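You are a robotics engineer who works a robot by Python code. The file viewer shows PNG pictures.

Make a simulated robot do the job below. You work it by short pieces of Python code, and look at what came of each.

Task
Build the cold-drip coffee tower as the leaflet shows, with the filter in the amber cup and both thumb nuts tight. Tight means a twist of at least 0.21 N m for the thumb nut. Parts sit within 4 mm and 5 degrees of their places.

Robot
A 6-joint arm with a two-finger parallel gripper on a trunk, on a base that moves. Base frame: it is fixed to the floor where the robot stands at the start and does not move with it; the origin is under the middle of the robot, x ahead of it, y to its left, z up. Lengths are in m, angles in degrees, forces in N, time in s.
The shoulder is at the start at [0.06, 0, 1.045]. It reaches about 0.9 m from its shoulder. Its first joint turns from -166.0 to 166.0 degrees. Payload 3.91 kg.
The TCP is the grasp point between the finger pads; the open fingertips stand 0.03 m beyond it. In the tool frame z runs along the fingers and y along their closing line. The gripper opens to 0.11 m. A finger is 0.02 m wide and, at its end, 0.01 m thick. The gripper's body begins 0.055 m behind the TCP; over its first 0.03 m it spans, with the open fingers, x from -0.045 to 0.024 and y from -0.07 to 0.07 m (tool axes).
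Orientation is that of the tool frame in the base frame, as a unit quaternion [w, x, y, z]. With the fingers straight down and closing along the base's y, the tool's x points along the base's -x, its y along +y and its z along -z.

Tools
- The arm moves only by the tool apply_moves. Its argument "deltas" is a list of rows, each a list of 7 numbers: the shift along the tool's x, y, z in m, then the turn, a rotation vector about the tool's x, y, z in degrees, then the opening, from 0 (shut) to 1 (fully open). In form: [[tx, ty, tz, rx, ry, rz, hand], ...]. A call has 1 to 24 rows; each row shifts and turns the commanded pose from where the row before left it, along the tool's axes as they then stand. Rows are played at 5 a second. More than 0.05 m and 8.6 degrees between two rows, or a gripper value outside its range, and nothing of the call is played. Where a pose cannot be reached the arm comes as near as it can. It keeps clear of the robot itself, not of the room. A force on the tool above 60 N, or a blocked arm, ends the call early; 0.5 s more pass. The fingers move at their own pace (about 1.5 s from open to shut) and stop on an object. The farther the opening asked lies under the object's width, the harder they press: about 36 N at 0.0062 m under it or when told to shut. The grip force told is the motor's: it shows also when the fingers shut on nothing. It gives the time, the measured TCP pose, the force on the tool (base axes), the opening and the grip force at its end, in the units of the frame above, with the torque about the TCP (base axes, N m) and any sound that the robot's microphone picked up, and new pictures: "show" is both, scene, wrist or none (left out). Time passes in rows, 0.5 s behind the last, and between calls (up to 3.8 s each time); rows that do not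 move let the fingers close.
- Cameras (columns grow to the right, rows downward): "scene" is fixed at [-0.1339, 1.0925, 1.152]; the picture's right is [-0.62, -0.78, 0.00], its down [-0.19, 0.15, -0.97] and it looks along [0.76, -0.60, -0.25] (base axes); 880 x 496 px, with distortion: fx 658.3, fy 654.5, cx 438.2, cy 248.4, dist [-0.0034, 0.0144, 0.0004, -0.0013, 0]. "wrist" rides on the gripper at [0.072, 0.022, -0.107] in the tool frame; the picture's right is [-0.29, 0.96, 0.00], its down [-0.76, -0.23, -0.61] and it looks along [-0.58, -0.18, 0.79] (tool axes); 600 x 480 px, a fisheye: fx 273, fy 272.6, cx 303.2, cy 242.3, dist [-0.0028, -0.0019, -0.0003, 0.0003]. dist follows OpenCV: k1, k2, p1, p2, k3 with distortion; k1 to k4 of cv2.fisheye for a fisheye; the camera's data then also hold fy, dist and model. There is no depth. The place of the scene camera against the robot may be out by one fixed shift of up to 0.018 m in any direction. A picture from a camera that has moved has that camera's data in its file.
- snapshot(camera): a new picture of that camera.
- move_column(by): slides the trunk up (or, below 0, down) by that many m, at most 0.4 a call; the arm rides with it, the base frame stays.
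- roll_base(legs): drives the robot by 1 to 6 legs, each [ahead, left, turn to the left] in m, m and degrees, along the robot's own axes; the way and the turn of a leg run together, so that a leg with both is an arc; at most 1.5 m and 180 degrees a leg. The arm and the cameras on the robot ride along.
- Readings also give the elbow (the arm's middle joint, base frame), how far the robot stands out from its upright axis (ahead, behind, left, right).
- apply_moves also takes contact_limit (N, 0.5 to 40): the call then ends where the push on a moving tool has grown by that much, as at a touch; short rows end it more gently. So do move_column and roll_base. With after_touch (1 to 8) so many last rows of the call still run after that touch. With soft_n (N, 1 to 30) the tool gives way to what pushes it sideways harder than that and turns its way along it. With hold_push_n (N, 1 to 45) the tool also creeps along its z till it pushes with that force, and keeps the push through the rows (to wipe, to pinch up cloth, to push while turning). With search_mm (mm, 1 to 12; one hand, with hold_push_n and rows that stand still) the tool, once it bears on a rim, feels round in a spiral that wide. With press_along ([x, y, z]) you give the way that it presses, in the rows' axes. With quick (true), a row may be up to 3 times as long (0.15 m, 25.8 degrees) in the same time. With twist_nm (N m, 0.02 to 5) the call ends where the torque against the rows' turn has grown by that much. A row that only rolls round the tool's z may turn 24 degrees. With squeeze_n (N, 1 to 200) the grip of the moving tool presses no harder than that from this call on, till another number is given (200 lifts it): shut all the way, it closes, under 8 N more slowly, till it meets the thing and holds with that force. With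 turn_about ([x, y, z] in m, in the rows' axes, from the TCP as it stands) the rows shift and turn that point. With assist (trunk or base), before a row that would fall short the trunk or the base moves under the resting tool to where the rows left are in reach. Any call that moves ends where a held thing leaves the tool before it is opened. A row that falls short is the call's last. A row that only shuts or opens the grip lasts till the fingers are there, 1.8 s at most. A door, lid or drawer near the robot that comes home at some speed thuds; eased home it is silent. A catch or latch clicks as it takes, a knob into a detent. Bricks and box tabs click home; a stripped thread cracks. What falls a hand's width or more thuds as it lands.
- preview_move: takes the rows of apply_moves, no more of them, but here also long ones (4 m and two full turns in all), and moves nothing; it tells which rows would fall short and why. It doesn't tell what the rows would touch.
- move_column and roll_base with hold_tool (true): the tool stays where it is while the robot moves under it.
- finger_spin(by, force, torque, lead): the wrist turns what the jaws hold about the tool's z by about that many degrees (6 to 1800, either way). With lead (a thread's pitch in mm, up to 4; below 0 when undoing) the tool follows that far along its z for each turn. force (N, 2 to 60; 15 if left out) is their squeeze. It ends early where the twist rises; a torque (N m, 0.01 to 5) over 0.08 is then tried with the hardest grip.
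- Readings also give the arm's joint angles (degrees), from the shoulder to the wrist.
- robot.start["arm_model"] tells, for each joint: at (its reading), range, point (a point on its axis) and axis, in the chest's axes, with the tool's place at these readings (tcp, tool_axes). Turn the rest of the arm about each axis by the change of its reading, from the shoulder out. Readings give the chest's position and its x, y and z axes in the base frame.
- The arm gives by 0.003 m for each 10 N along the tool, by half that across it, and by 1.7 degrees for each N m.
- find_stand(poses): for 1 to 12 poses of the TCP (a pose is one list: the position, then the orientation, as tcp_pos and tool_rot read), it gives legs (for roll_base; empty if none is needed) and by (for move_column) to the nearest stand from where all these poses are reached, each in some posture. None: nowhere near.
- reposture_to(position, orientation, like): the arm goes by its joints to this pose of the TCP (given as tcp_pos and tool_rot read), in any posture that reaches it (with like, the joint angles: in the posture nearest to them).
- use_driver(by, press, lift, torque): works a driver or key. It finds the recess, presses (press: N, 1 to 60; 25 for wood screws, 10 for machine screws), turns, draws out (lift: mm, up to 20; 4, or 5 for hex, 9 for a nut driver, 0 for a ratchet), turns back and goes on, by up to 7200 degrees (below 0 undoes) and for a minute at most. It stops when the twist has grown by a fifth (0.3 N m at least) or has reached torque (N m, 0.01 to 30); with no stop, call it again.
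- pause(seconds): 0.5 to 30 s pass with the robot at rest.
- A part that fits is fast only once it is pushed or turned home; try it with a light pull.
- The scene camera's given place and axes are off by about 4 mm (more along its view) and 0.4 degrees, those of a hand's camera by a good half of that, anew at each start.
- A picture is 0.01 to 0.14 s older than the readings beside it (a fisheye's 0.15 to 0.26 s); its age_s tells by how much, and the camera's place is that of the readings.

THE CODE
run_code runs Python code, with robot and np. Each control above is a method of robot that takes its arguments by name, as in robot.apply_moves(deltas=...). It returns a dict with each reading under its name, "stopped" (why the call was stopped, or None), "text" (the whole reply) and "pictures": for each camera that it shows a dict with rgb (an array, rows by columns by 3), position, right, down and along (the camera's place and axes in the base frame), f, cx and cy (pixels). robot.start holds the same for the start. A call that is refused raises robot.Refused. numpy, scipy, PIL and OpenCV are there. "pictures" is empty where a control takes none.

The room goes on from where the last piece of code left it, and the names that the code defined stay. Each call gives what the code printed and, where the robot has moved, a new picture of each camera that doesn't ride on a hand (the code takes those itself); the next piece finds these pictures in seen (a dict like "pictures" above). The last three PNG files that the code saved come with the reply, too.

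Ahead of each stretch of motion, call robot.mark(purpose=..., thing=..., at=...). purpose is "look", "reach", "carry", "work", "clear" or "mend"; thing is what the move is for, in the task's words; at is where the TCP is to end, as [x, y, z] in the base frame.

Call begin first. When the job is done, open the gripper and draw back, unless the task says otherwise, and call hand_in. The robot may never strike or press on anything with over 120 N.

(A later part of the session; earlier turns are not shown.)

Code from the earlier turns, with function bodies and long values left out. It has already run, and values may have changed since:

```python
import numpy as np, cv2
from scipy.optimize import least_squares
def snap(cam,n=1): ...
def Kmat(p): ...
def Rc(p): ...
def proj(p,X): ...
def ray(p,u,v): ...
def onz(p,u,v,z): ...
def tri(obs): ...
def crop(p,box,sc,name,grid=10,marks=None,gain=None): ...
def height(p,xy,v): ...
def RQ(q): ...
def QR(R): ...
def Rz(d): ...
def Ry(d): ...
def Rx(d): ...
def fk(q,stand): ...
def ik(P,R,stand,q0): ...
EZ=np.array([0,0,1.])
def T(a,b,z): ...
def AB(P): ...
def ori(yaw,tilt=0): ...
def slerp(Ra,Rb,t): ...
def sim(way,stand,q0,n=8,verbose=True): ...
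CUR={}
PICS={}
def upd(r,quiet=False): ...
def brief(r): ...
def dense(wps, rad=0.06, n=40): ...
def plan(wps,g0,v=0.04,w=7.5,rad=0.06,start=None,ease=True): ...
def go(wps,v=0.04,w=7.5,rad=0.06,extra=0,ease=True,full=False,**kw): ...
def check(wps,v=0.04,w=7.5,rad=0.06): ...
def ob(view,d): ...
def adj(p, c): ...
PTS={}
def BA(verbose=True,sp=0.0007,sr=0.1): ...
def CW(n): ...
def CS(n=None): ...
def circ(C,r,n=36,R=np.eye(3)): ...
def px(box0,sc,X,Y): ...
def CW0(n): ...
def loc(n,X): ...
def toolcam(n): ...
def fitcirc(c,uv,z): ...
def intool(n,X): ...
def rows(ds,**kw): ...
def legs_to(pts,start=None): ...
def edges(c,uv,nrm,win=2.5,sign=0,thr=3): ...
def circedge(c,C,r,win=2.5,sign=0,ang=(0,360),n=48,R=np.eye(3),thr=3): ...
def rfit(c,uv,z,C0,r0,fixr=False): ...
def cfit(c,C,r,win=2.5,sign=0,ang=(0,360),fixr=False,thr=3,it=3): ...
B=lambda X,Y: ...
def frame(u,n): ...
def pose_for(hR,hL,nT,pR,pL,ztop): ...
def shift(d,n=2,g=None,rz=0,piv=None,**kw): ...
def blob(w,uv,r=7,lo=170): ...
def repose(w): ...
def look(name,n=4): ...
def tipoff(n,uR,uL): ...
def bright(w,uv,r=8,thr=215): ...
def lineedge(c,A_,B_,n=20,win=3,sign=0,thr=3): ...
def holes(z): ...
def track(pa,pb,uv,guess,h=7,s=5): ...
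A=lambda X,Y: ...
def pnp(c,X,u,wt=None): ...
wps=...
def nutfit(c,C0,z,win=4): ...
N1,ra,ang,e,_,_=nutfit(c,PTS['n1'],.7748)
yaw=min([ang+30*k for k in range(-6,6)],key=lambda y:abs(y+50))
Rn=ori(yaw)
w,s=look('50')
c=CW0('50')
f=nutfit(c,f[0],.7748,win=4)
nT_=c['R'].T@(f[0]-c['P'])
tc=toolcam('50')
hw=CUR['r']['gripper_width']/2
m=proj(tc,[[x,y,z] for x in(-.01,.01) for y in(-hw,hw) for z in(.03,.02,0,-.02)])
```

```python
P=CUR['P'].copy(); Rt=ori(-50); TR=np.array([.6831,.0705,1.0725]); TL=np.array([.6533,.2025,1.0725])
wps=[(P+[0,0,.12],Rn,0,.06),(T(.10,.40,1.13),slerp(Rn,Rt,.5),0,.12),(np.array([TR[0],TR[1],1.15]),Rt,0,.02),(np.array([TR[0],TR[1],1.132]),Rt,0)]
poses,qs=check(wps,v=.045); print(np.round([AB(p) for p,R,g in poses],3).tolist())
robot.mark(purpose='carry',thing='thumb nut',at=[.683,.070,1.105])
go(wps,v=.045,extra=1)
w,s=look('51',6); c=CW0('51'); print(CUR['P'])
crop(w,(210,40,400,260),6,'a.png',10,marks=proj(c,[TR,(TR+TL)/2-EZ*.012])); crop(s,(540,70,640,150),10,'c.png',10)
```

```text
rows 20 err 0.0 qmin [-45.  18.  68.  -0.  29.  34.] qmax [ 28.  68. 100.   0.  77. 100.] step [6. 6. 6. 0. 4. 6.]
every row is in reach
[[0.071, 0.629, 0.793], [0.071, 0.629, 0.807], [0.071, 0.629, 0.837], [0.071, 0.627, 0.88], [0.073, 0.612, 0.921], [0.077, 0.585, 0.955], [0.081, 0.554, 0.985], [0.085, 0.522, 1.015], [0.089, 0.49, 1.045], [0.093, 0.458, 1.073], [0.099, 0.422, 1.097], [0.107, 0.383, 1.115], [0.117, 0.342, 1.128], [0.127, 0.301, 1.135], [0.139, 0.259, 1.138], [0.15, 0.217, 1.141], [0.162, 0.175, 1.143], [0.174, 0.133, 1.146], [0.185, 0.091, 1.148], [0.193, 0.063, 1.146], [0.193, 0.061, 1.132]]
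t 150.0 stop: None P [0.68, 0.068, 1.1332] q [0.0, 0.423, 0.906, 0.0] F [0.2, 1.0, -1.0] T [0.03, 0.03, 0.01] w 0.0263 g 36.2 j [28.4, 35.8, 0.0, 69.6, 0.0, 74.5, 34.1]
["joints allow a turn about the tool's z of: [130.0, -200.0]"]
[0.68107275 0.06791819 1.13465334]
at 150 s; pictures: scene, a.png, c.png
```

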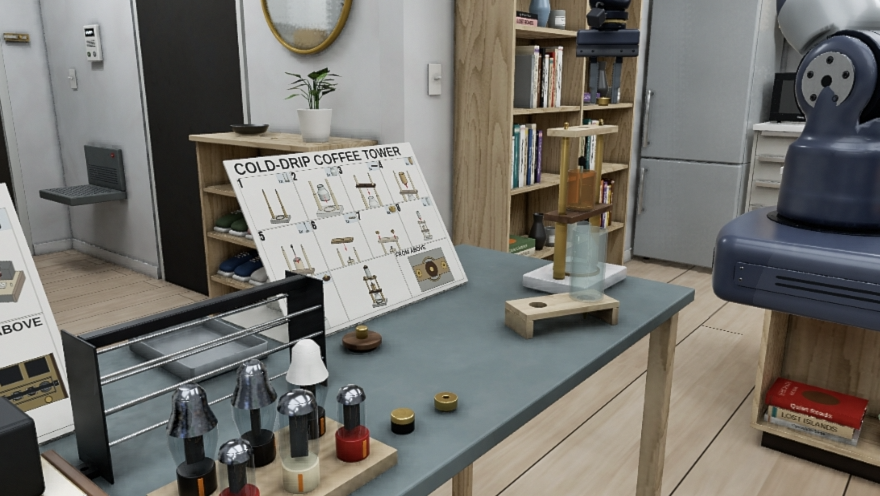

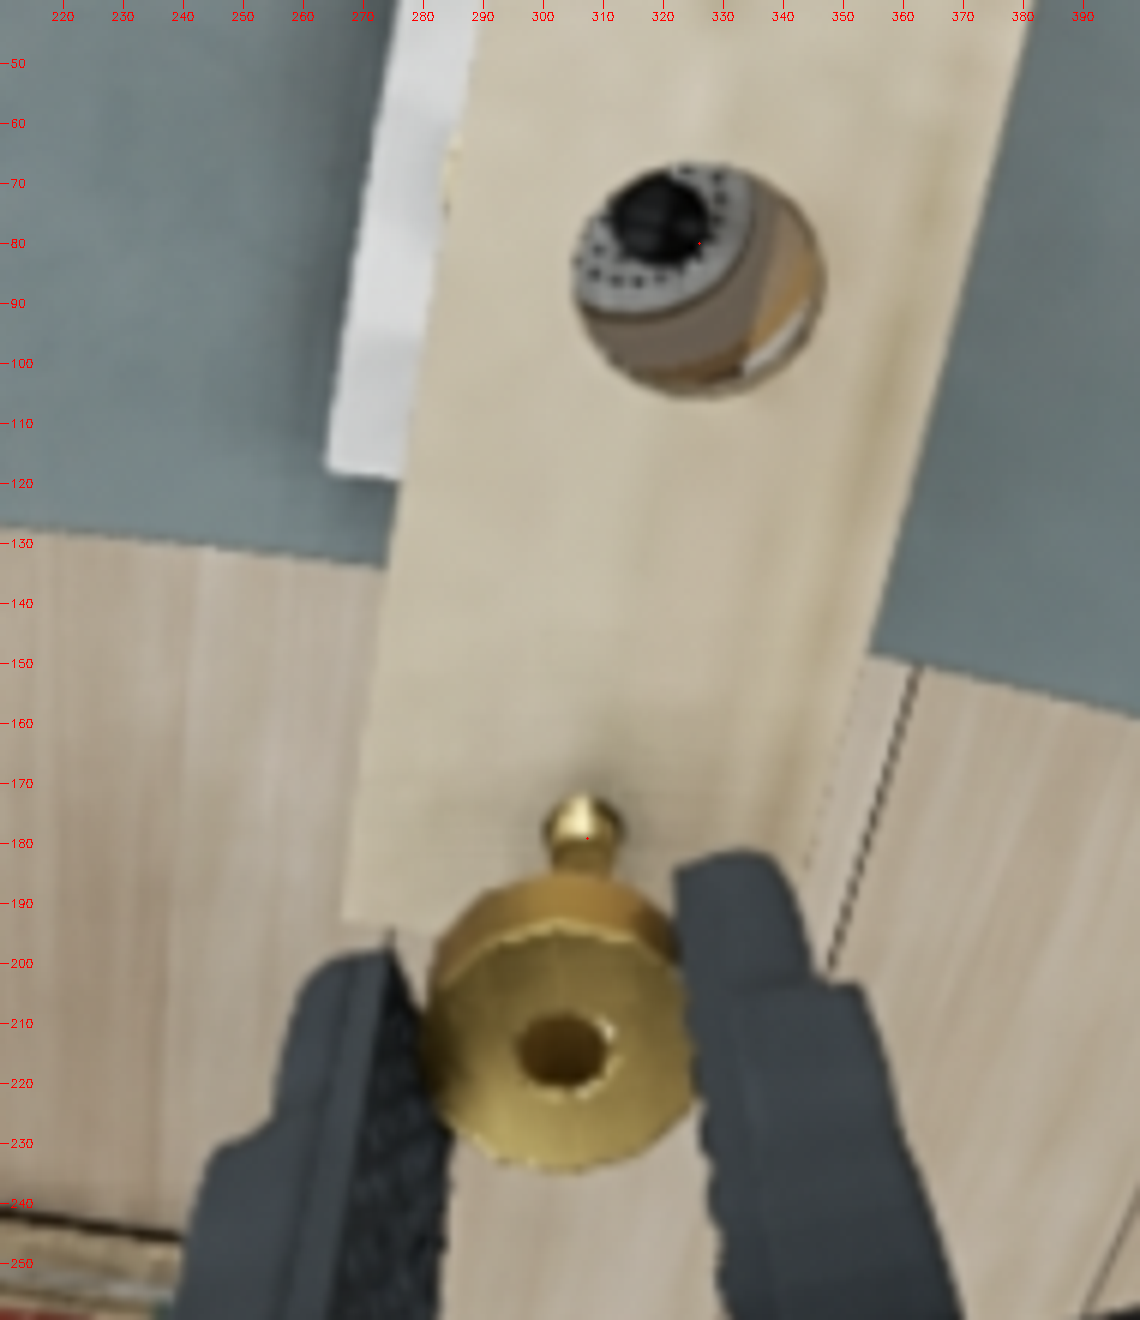

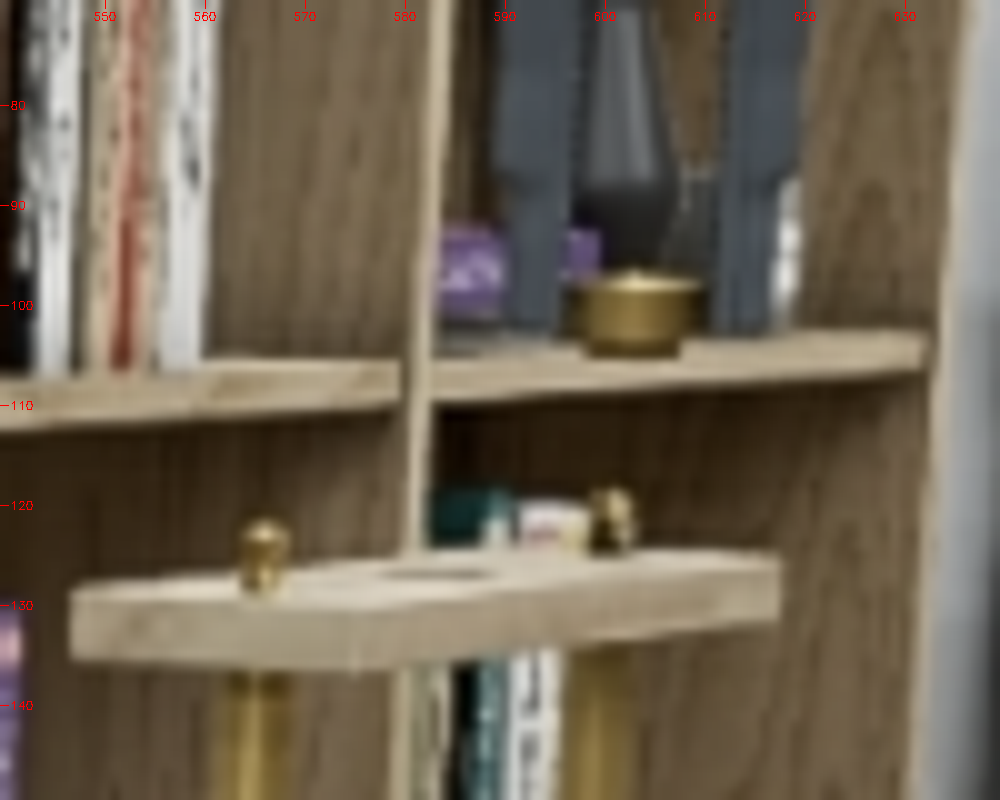

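```python
def shelffit(c,C0,hd0,z0,segs,win=5):
    x=np.array([C0[0],C0[1],z0,np.radians(hd0)])
    for it in range(3):
        U=np.array([np.cos(x[3]),np.sin(x[3]),0]); V=np.array([-U[1],U[0],0]); C=x[:3]; ww=win if it==0 else 2
        uc=circedge(c,C,.0133,ww,1)
        ul=[(sg,lineedge(c,C+U*s0+V*sg*.0275,C+U*s1+V*sg*.0275,25,ww)) for sg,s0,s1 in segs]
        def f(y):
            U=np.array([np.cos(y[3]),np.sin(y[3])]); V=np.array([-U[1],U[0]])
            r=[np.linalg.norm(np.array([onz(c,*q,y[2]) for q in uc])[:,:2]-y[:2],axis=1)-y[4]]
            for sg,u in ul: r.append((np.array([onz(c,*q,y[2]) for q in u])[:,:2]-y[:2])@V-sg*.02745)
            return np.concatenate(r)*1e3
        s=least_squares(f,np.r_[x,.0133],loss='cauchy',f_scale=.2,x_scale=1e-3); x=s.x[:4]
    return x[:3],np.degrees(x[3]),s.x[4],np.median(abs(s.fun)),np.vstack([uc]+[u for _,u in ul])
C0=onz(c,326,86,1.0605)
SC,shd,rr,e,uv=shelffit(c,C0,102.6,1.0605,[(1,-.03,.04),(-1,-.03,.04)]); print(SC,shd,rr,e)
U=Rz(shd)[:,0]; post=SC-U*.0675; nut=c['P']+c['R']@(nT_+[0,0,.0157]); print(post,nut,post-nut)
m=np.r_[uv,proj(c,circ(post,.0044,20)),proj(c,circ(post+EZ*.0118,.0029,12))]
crop(w,(285,160,330,200),20,'b.png',5,marks=m); crop(w,(210,0,400,220),5,'a.png',10,marks=m)
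```

```text
[0.66957587 0.13262996 1.06394267] 102.59954095622113 0.013208034582613023 0.09371808111838416
[0.68430001 0.06675546 1.06394267] [0.68099303 0.06802378 1.10066657] [ 0.00330698 -0.00126832 -0.0367239 ]
at 150 s; pictures: b.png, a.png
```

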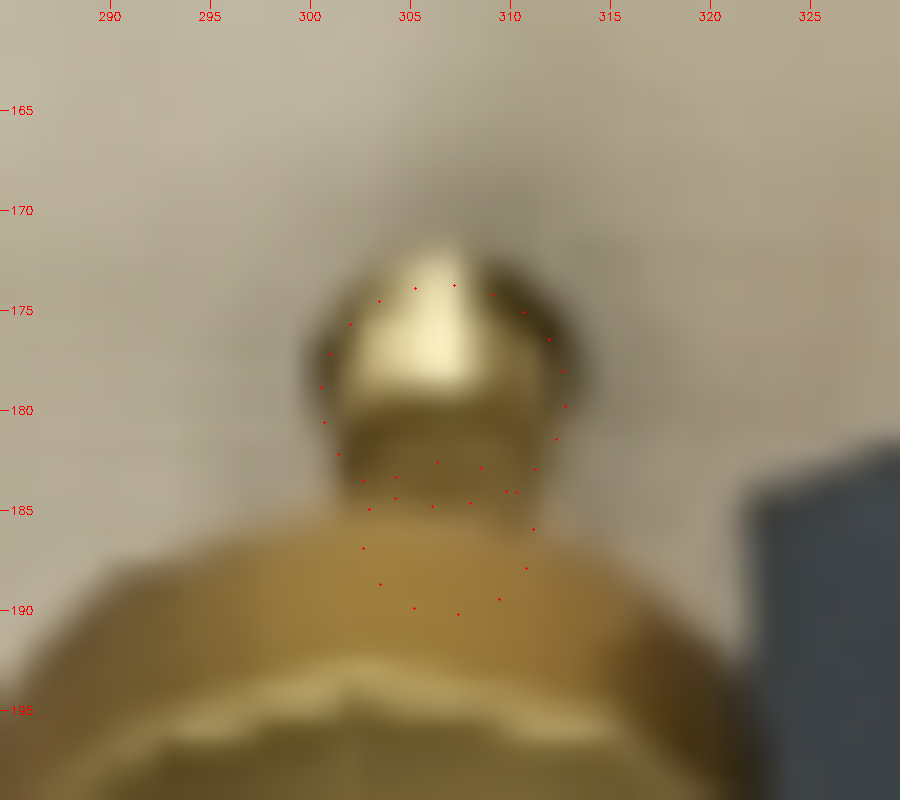

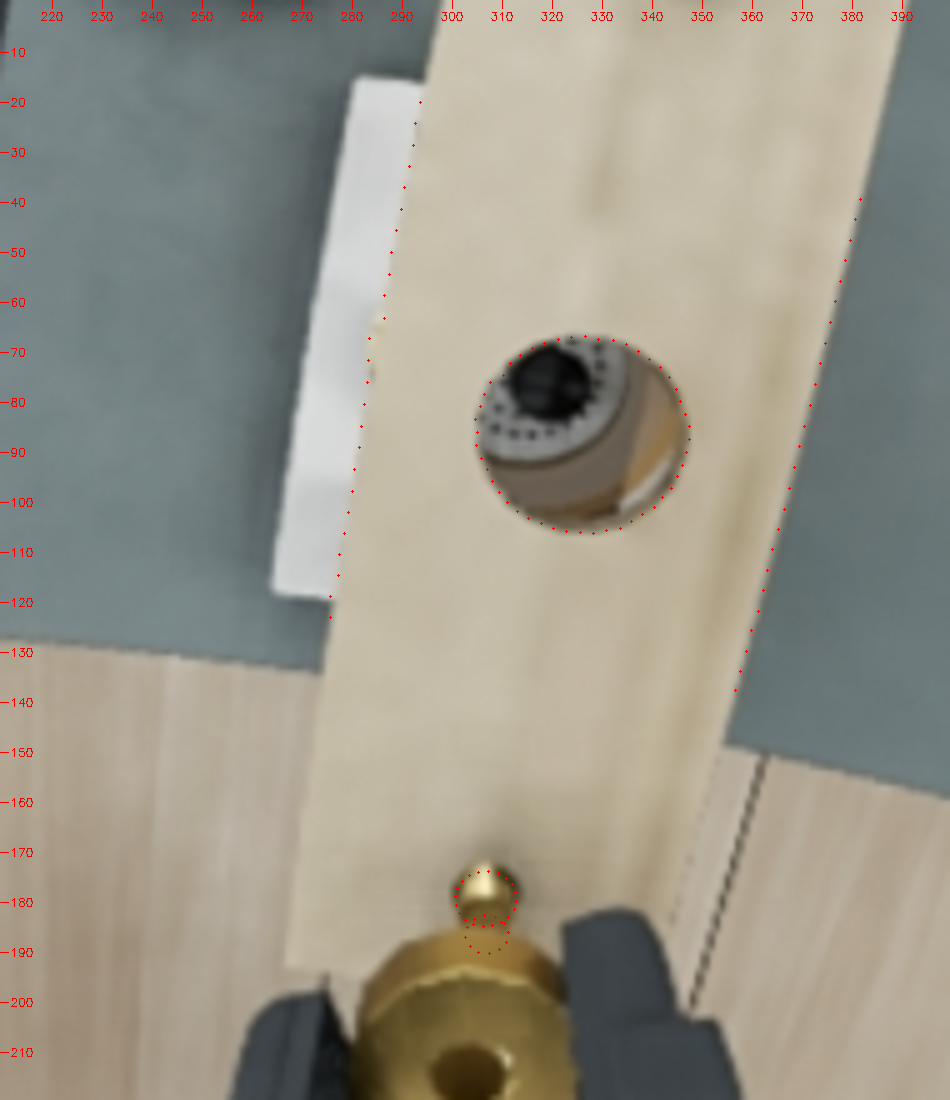

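```python
uC=proj(c,SC)[0]; uP=(306.8,177.6)
zs=min(np.arange(1.055,1.068,.0001),key=lambda z:abs(np.linalg.norm(onz(c,*uC,z)-onz(c,*uP,z))-.0675)); post=onz(c,*uP,zs); SC2=onz(c,*uC,zs); print(zs,post,post-nut)
zs2=(zs*2+SC[2])/3; post=onz(c,*uP,zs2); d=post-nut; print(d)
gap=-(d[2]+.0118); print('gap',gap)
tgt=CUR['P']+[d[0],d[1],-(gap-.003)]
go([(tgt+[0,0,.008],Rt,0,.005),(tgt,Rt,0)],v=.012,extra=2)
w,s=look('52',6); c2=CW0('52')
SC3,shd3,rr,e,uv=shelffit(c2,SC,shd,SC[2],[(1,-.03,.03),(-1,-.03,.03)],win=6); print(SC3,shd3,rr,e)
nut2=c2['P']+c2['R']@(nT_+[0,0,.0157]); print('rel',(SC3+(post-SC))-nut2, 'z',nut2)
crop(w,(210,0,400,260),5,'a.png',10,marks=uv); crop(s,(575,90,630,140),16,'c.png',5)
```

```text
1.0601999999999994 [0.68453914 0.06654526 1.0602    ] [ 0.00354611 -0.00147852 -0.04046657]
[ 0.00331382 -0.00097611 -0.03921901]
gap 0.027419011892734692
t 151.5 stop: None P [0.6843, 0.0688, 1.1085] q [0.0, 0.423, 0.906, 0.0] F [0.0, -0.5, 0.7] T [-0.01, 0.02, 0.05] w 0.0263 g 36.1 j [28.2, 37.9, 0.0, 70.8, 0.0, 71.2, 34.2]
['mean force: [0.33, 0.13, 0.21]', "joints allow a turn about the tool's z of: [130.0, -200.0]"]
[0.67028592 0.13330699 1.06261369] 102.64588197489769 0.013257086827769417 0.06963866930201693
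rel [-0.00075753 -0.00126046 -0.01484248] z [0.68577443 0.06898515 1.07496105]
at 152 s; pictures: scene, a.png, c.png
```

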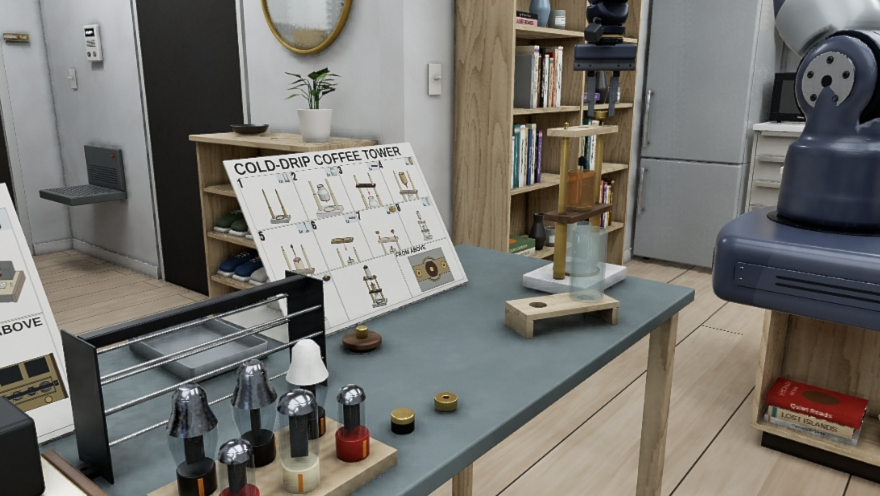

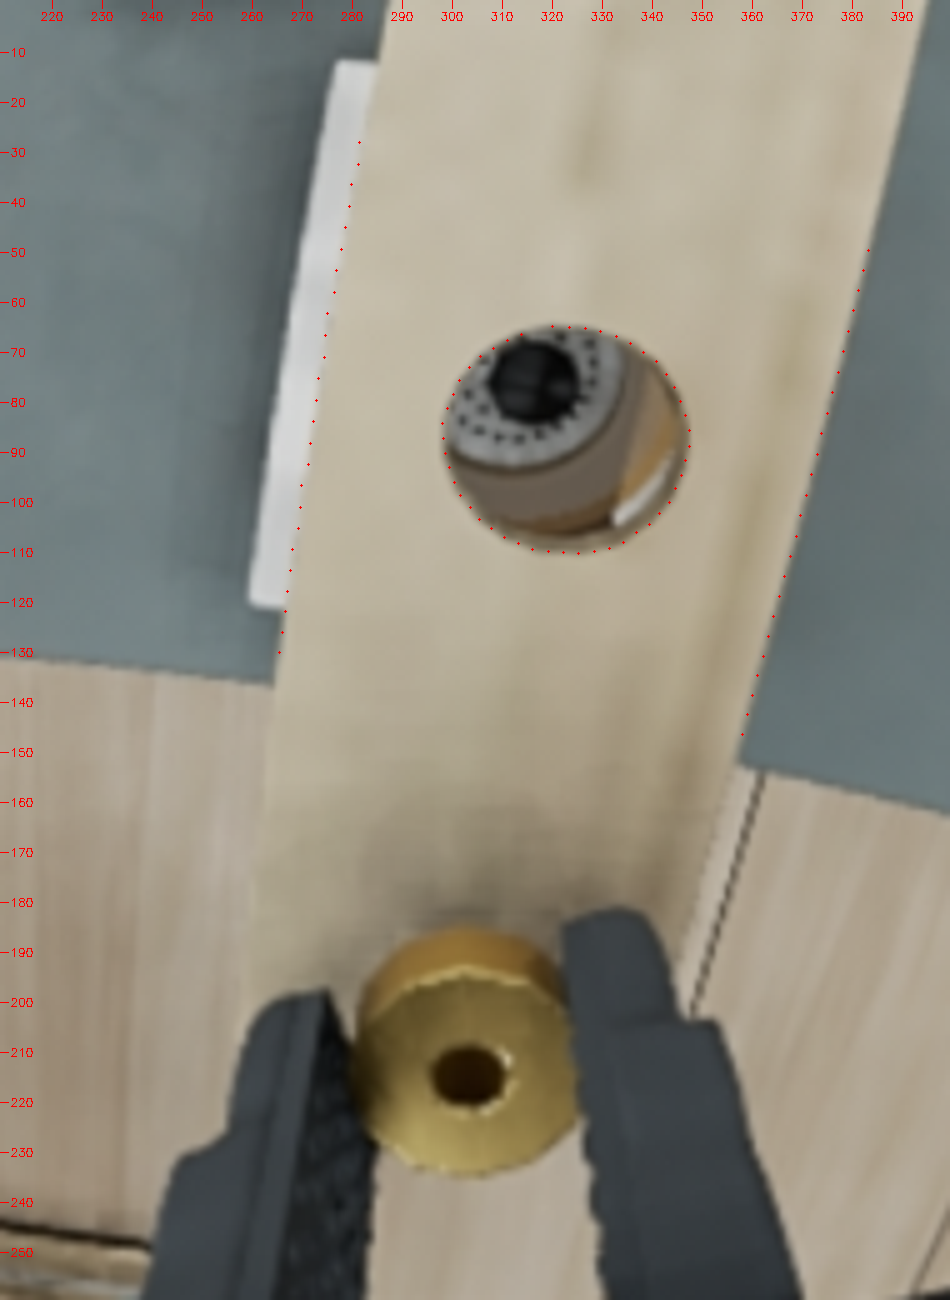

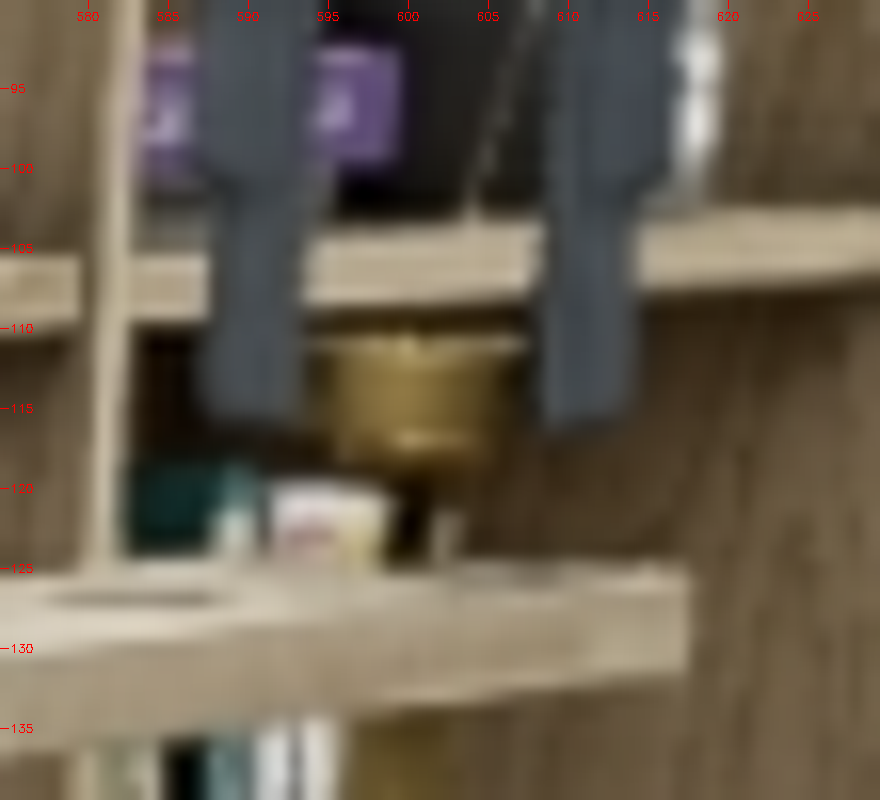

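```python
R=CUR['R']; dn=R.T@(-EZ); d=R.T@np.array([-.0006,-.0012,0])
r=rows([[*d,0,0,0,0],[0,0,0,0,0,0,0]]+[[*(dn*.001),0,0,0,0]]*10,contact_limit=3)
def nutrel(n):
    w,s=look(n,6); c2=CW0(n)
    SC3,shd3,rr,e,uv=shelffit(c2,SC,shd,SC[2]-.001,[(1,-.03,.03),(-1,-.03,.03)],win=6)
    ax=c2['P']+c2['R']@[0,0,.026]; post=SC3+SIDE*.0675*Rz(shd3)[:,0]
    print(n,'shelf',SC3.round(4),round(shd3,2),round(e,2),'post-axis mm',((post-ax)[:2]*1e3).round(2),'tcp above shelf',round(c2['P'][2]-SC3[2],4))
    crop(w,(210,30,400,270),5,'a.png',10,marks=uv); crop(s,(545,90,630,140),13,'c.png',5)
    return (post-ax)*[1,1,0]
SIDE=-1; d=nutrel('53')
```

```text
t 152.9 stop: stopped in row 5: the force on the tool changed by as much as was asked; the commanded pose now lies on the row's line, as far along as the tool got P [0.6852, 0.0678, 1.1088] q [0.0, 0.425, 0.905, 0.0] F [0.1, 0.1, -0.2] T [0.0, 0.01, 0.01] w 0.0263 g 36.0 j [28.3, 37.9, 0.0, 70.8, 0.0, 71.2, 34.1]
["joints allow a turn about the tool's z of: [130.0, -200.0]", "stopped in row 5: the force on the tool changed by as much as was asked; the commanded pose now lies on the row's line, as far along as the tool got"]
53 shelf [0.6694 0.1323 1.0613] 102.75 0.08 post-axis mm [-0.57 -0.37] tcp above shelf 0.0464
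at 153 s; pictures: scene, a.png, c.png
```

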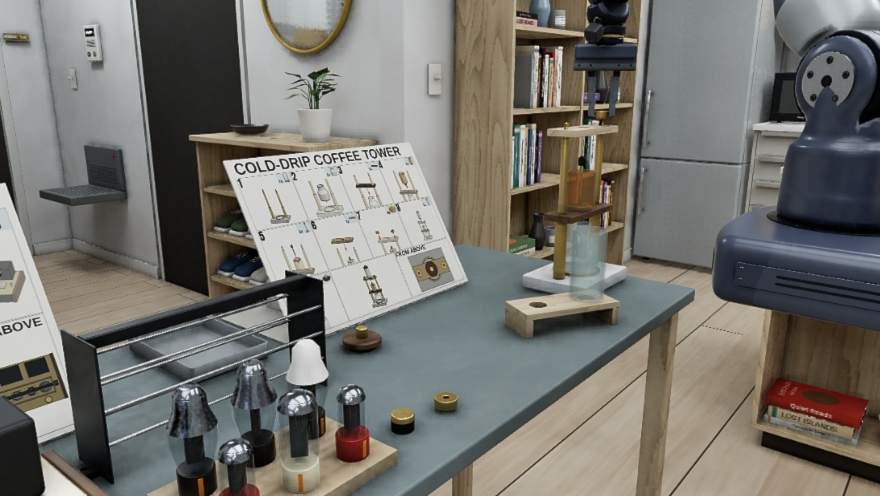

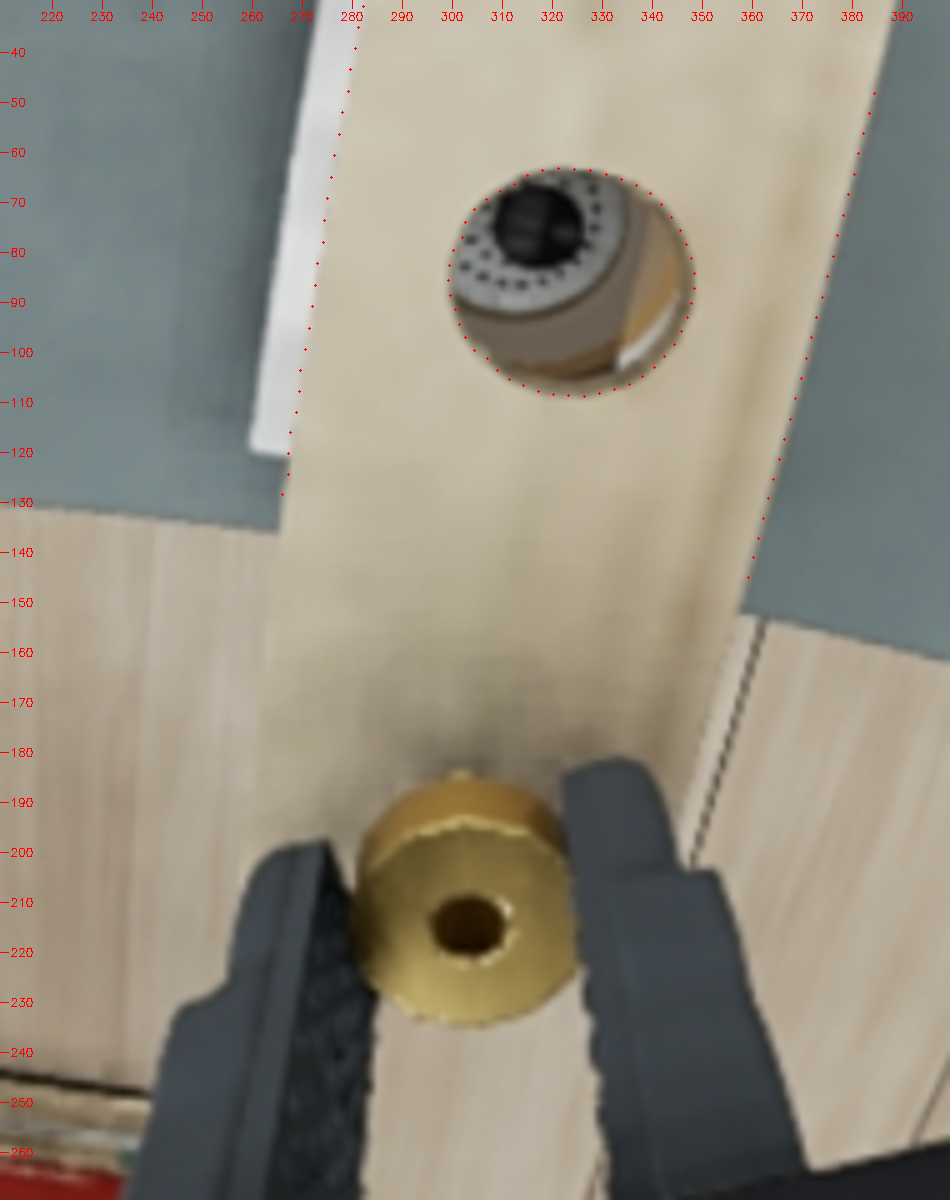

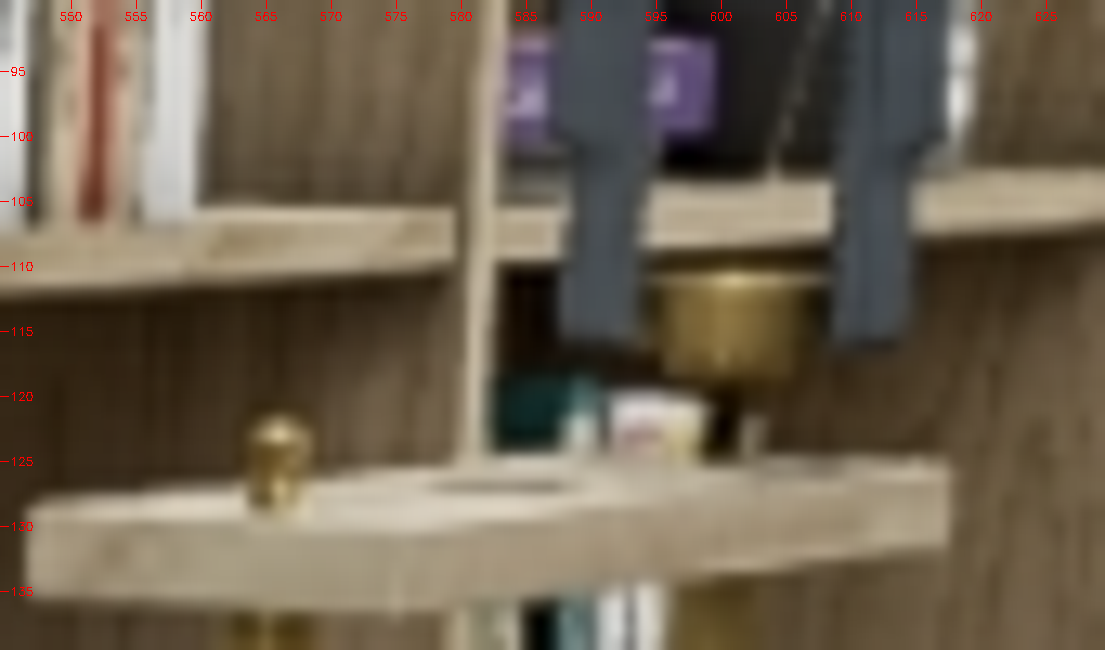

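```python
robot.mark(purpose='work',thing='thumb nut',at=[.684,.068,1.096])
R=CUR['R']; dd=R.T@d
r=rows([[dd[0],dd[1],0,0,0,0,0]]+[[0,0,0,0,0,-12,0]]+[[0,0,0,0,0,-22,0]]*7+[[0,0,0,0,0,-14,0],[0,0,0,0,0,0,0]],hold_push_n=4)
w,s=look('54',6); crop(w,(150,30,450,300),3,'a.png',20); crop(s,(545,90,630,140),13,'c.png',5)
```

```text
t 155.5 stop: None P [0.6848, 0.0665, 1.103] q [0.0, 0.904, -0.428, 0.0] F [2.7, -0.1, 3.3] T [0.01, -0.06, -0.47] w 0.0264 g 36.3 j [28.4, 38.4, 0.0, 71.4, 0.0, 70.1, -145.3]
["joints allow a turn about the tool's z of: [310.0, -20.0]"]
at 156 s; pictures: scene, a.png, c.png
```

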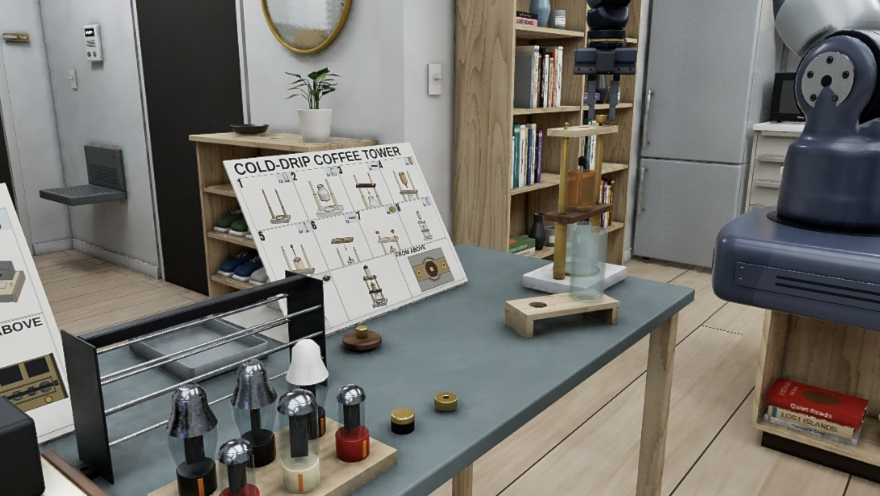

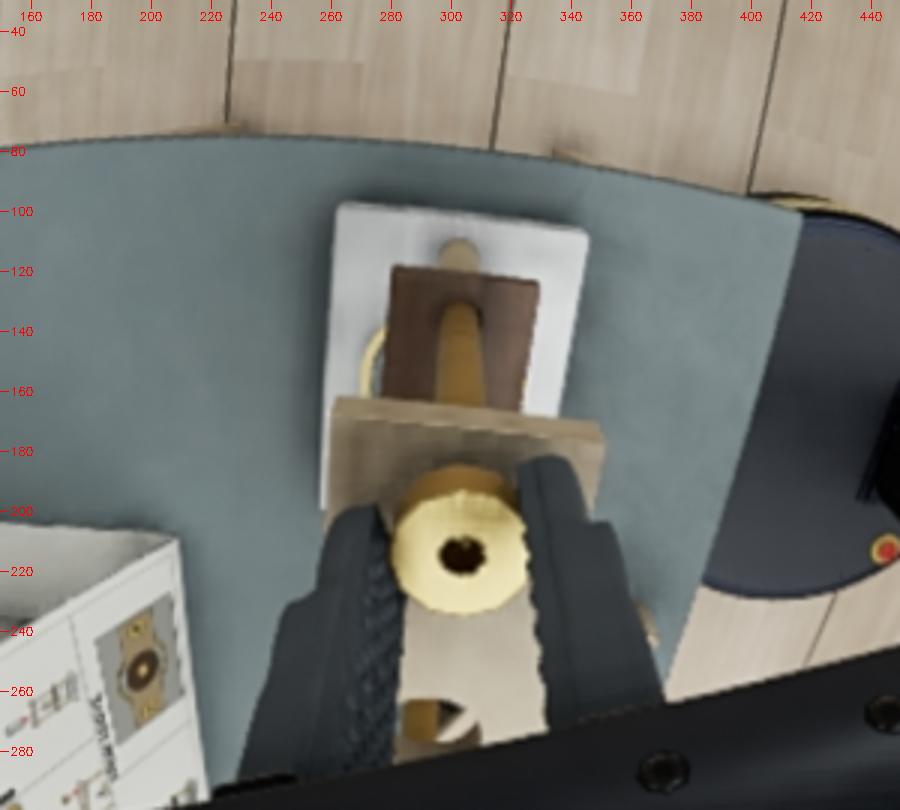

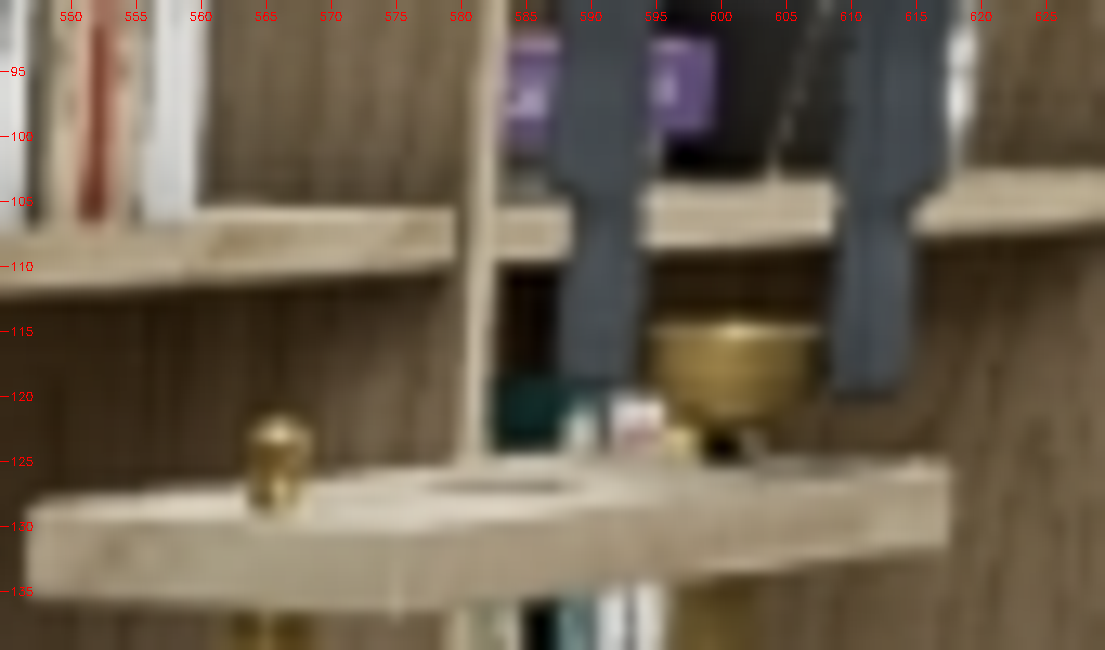

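```python
r=rows([[0,0,0,0,0,3,0],[0,0,0,0,0,7,0],[0,0,0,0,0,10,0],[0,0,0,0,0,0,0],[0,0,0,0,0,0,0]])
w,s=look('55',6); crop(w,(250,160,360,270),9,'a.png',10); crop(PICS['54'][0],(250,160,360,270),9,'b.png',10); crop(s,(545,90,630,140),13,'c.png',5)
```

```text
t 156.6 stop: None P [0.6843, 0.0662, 1.1029] q [-0.001, 0.821, -0.571, -0.001] F [0.7, 1.3, 4.1] T [-0.01, -0.1, 0.03] w 0.0264 g 36.2 j [28.5, 38.4, 0.0, 71.3, 0.1, 70.3, -126.5]
['mean force: [1.23, -0.34, 3.3]', "joints allow a turn about the tool's z of: [290.0, -40.0]"]
at 157 s; pictures: scene, a.png, b.png, c.png
```

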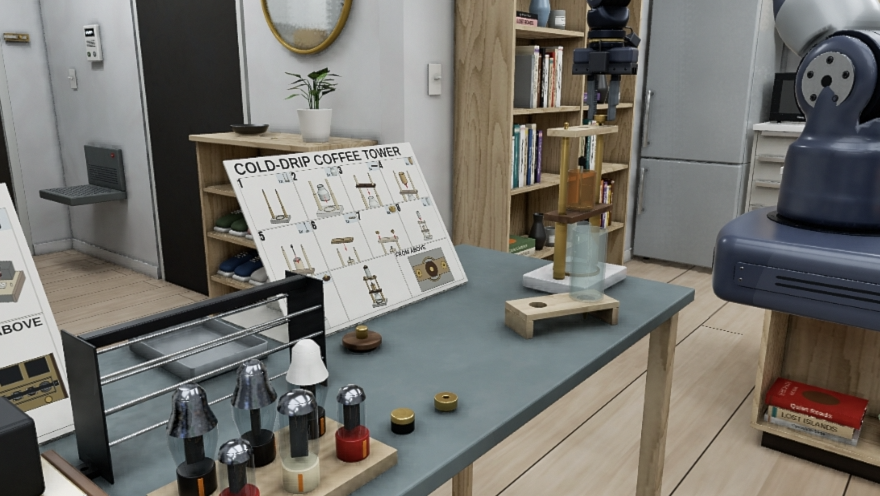

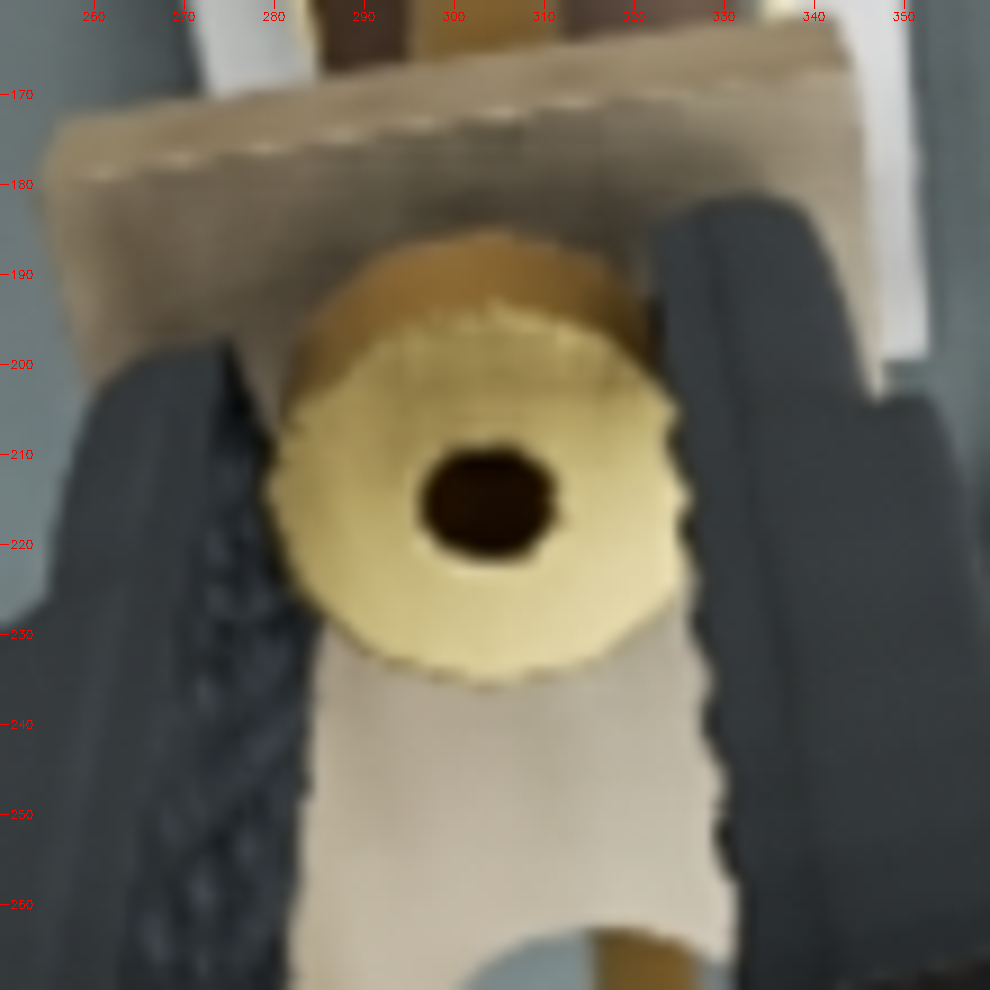

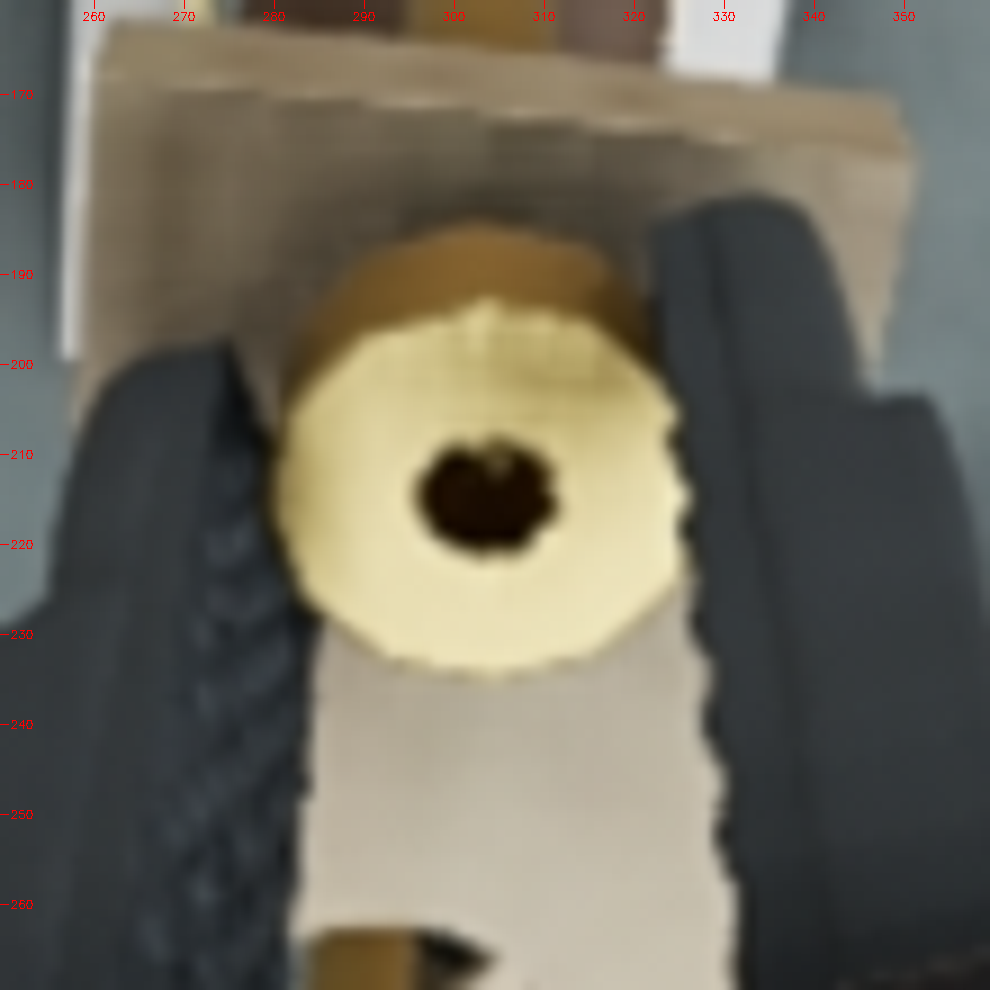

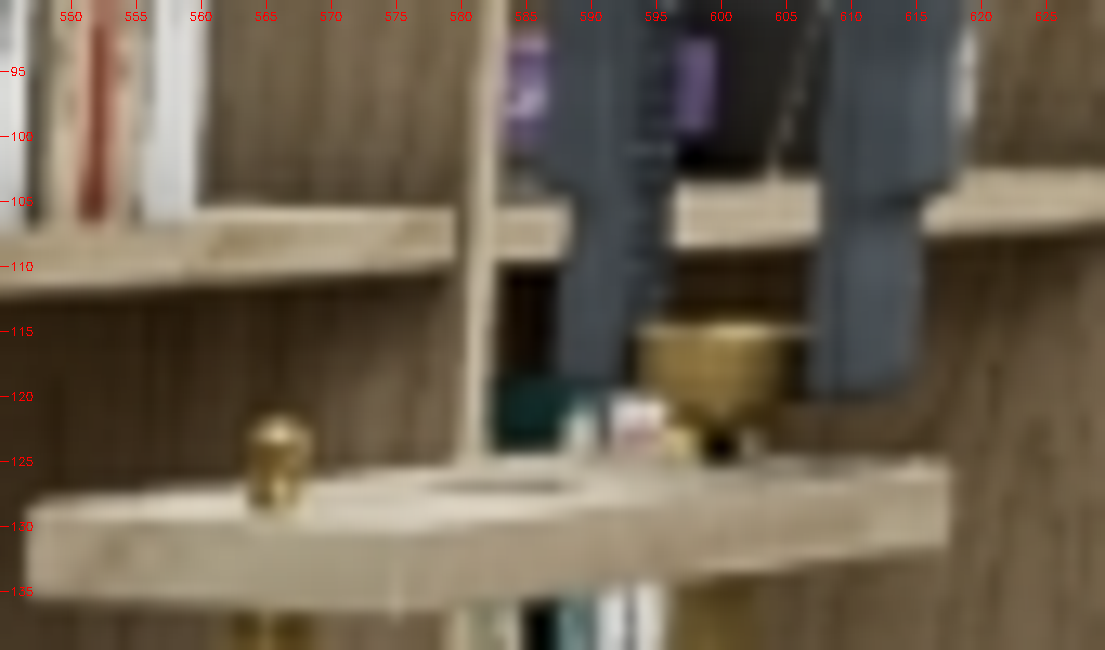

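```python
def ex(r):
    brief(r); print([l for l in r['text'].split('\n') if not any(l.startswith(k) for k in ('time_s','tcp_pos','tool_rot','force:','ft_torque','gripper_w','grasp_f','joint a','elbow','trunk t','robot x','stands','chest'))])
r=rows([[0,0,0,0,0,12,0]]+[[0,0,0,0,0,22,0]]*8+[[0,0,0,0,0,12,0],[0,0,0,0,0,0,0]],hold_push_n=3,twist_nm=.15)
w,s=look('56',6); crop(w,(210,30,400,270),5,'a.png',10); crop(s,(545,90,630,140),13,'c.png',5)
```

```text
t 159.4 stop: None P [0.6832, 0.0694, 1.1009] q [-0.002, 0.708, 0.706, 0.002] F [0.7, 5.3, 1.2] T [0.12, 0.08, 0.02] w 0.0263 g 36.3 j [28.4, 38.3, 0.0, 71.6, 0.4, 70.1, 74.0]
["joints allow a turn about the tool's z of: [90.0, -240.0]"]
at 159 s; pictures: scene, a.png, c.png
```

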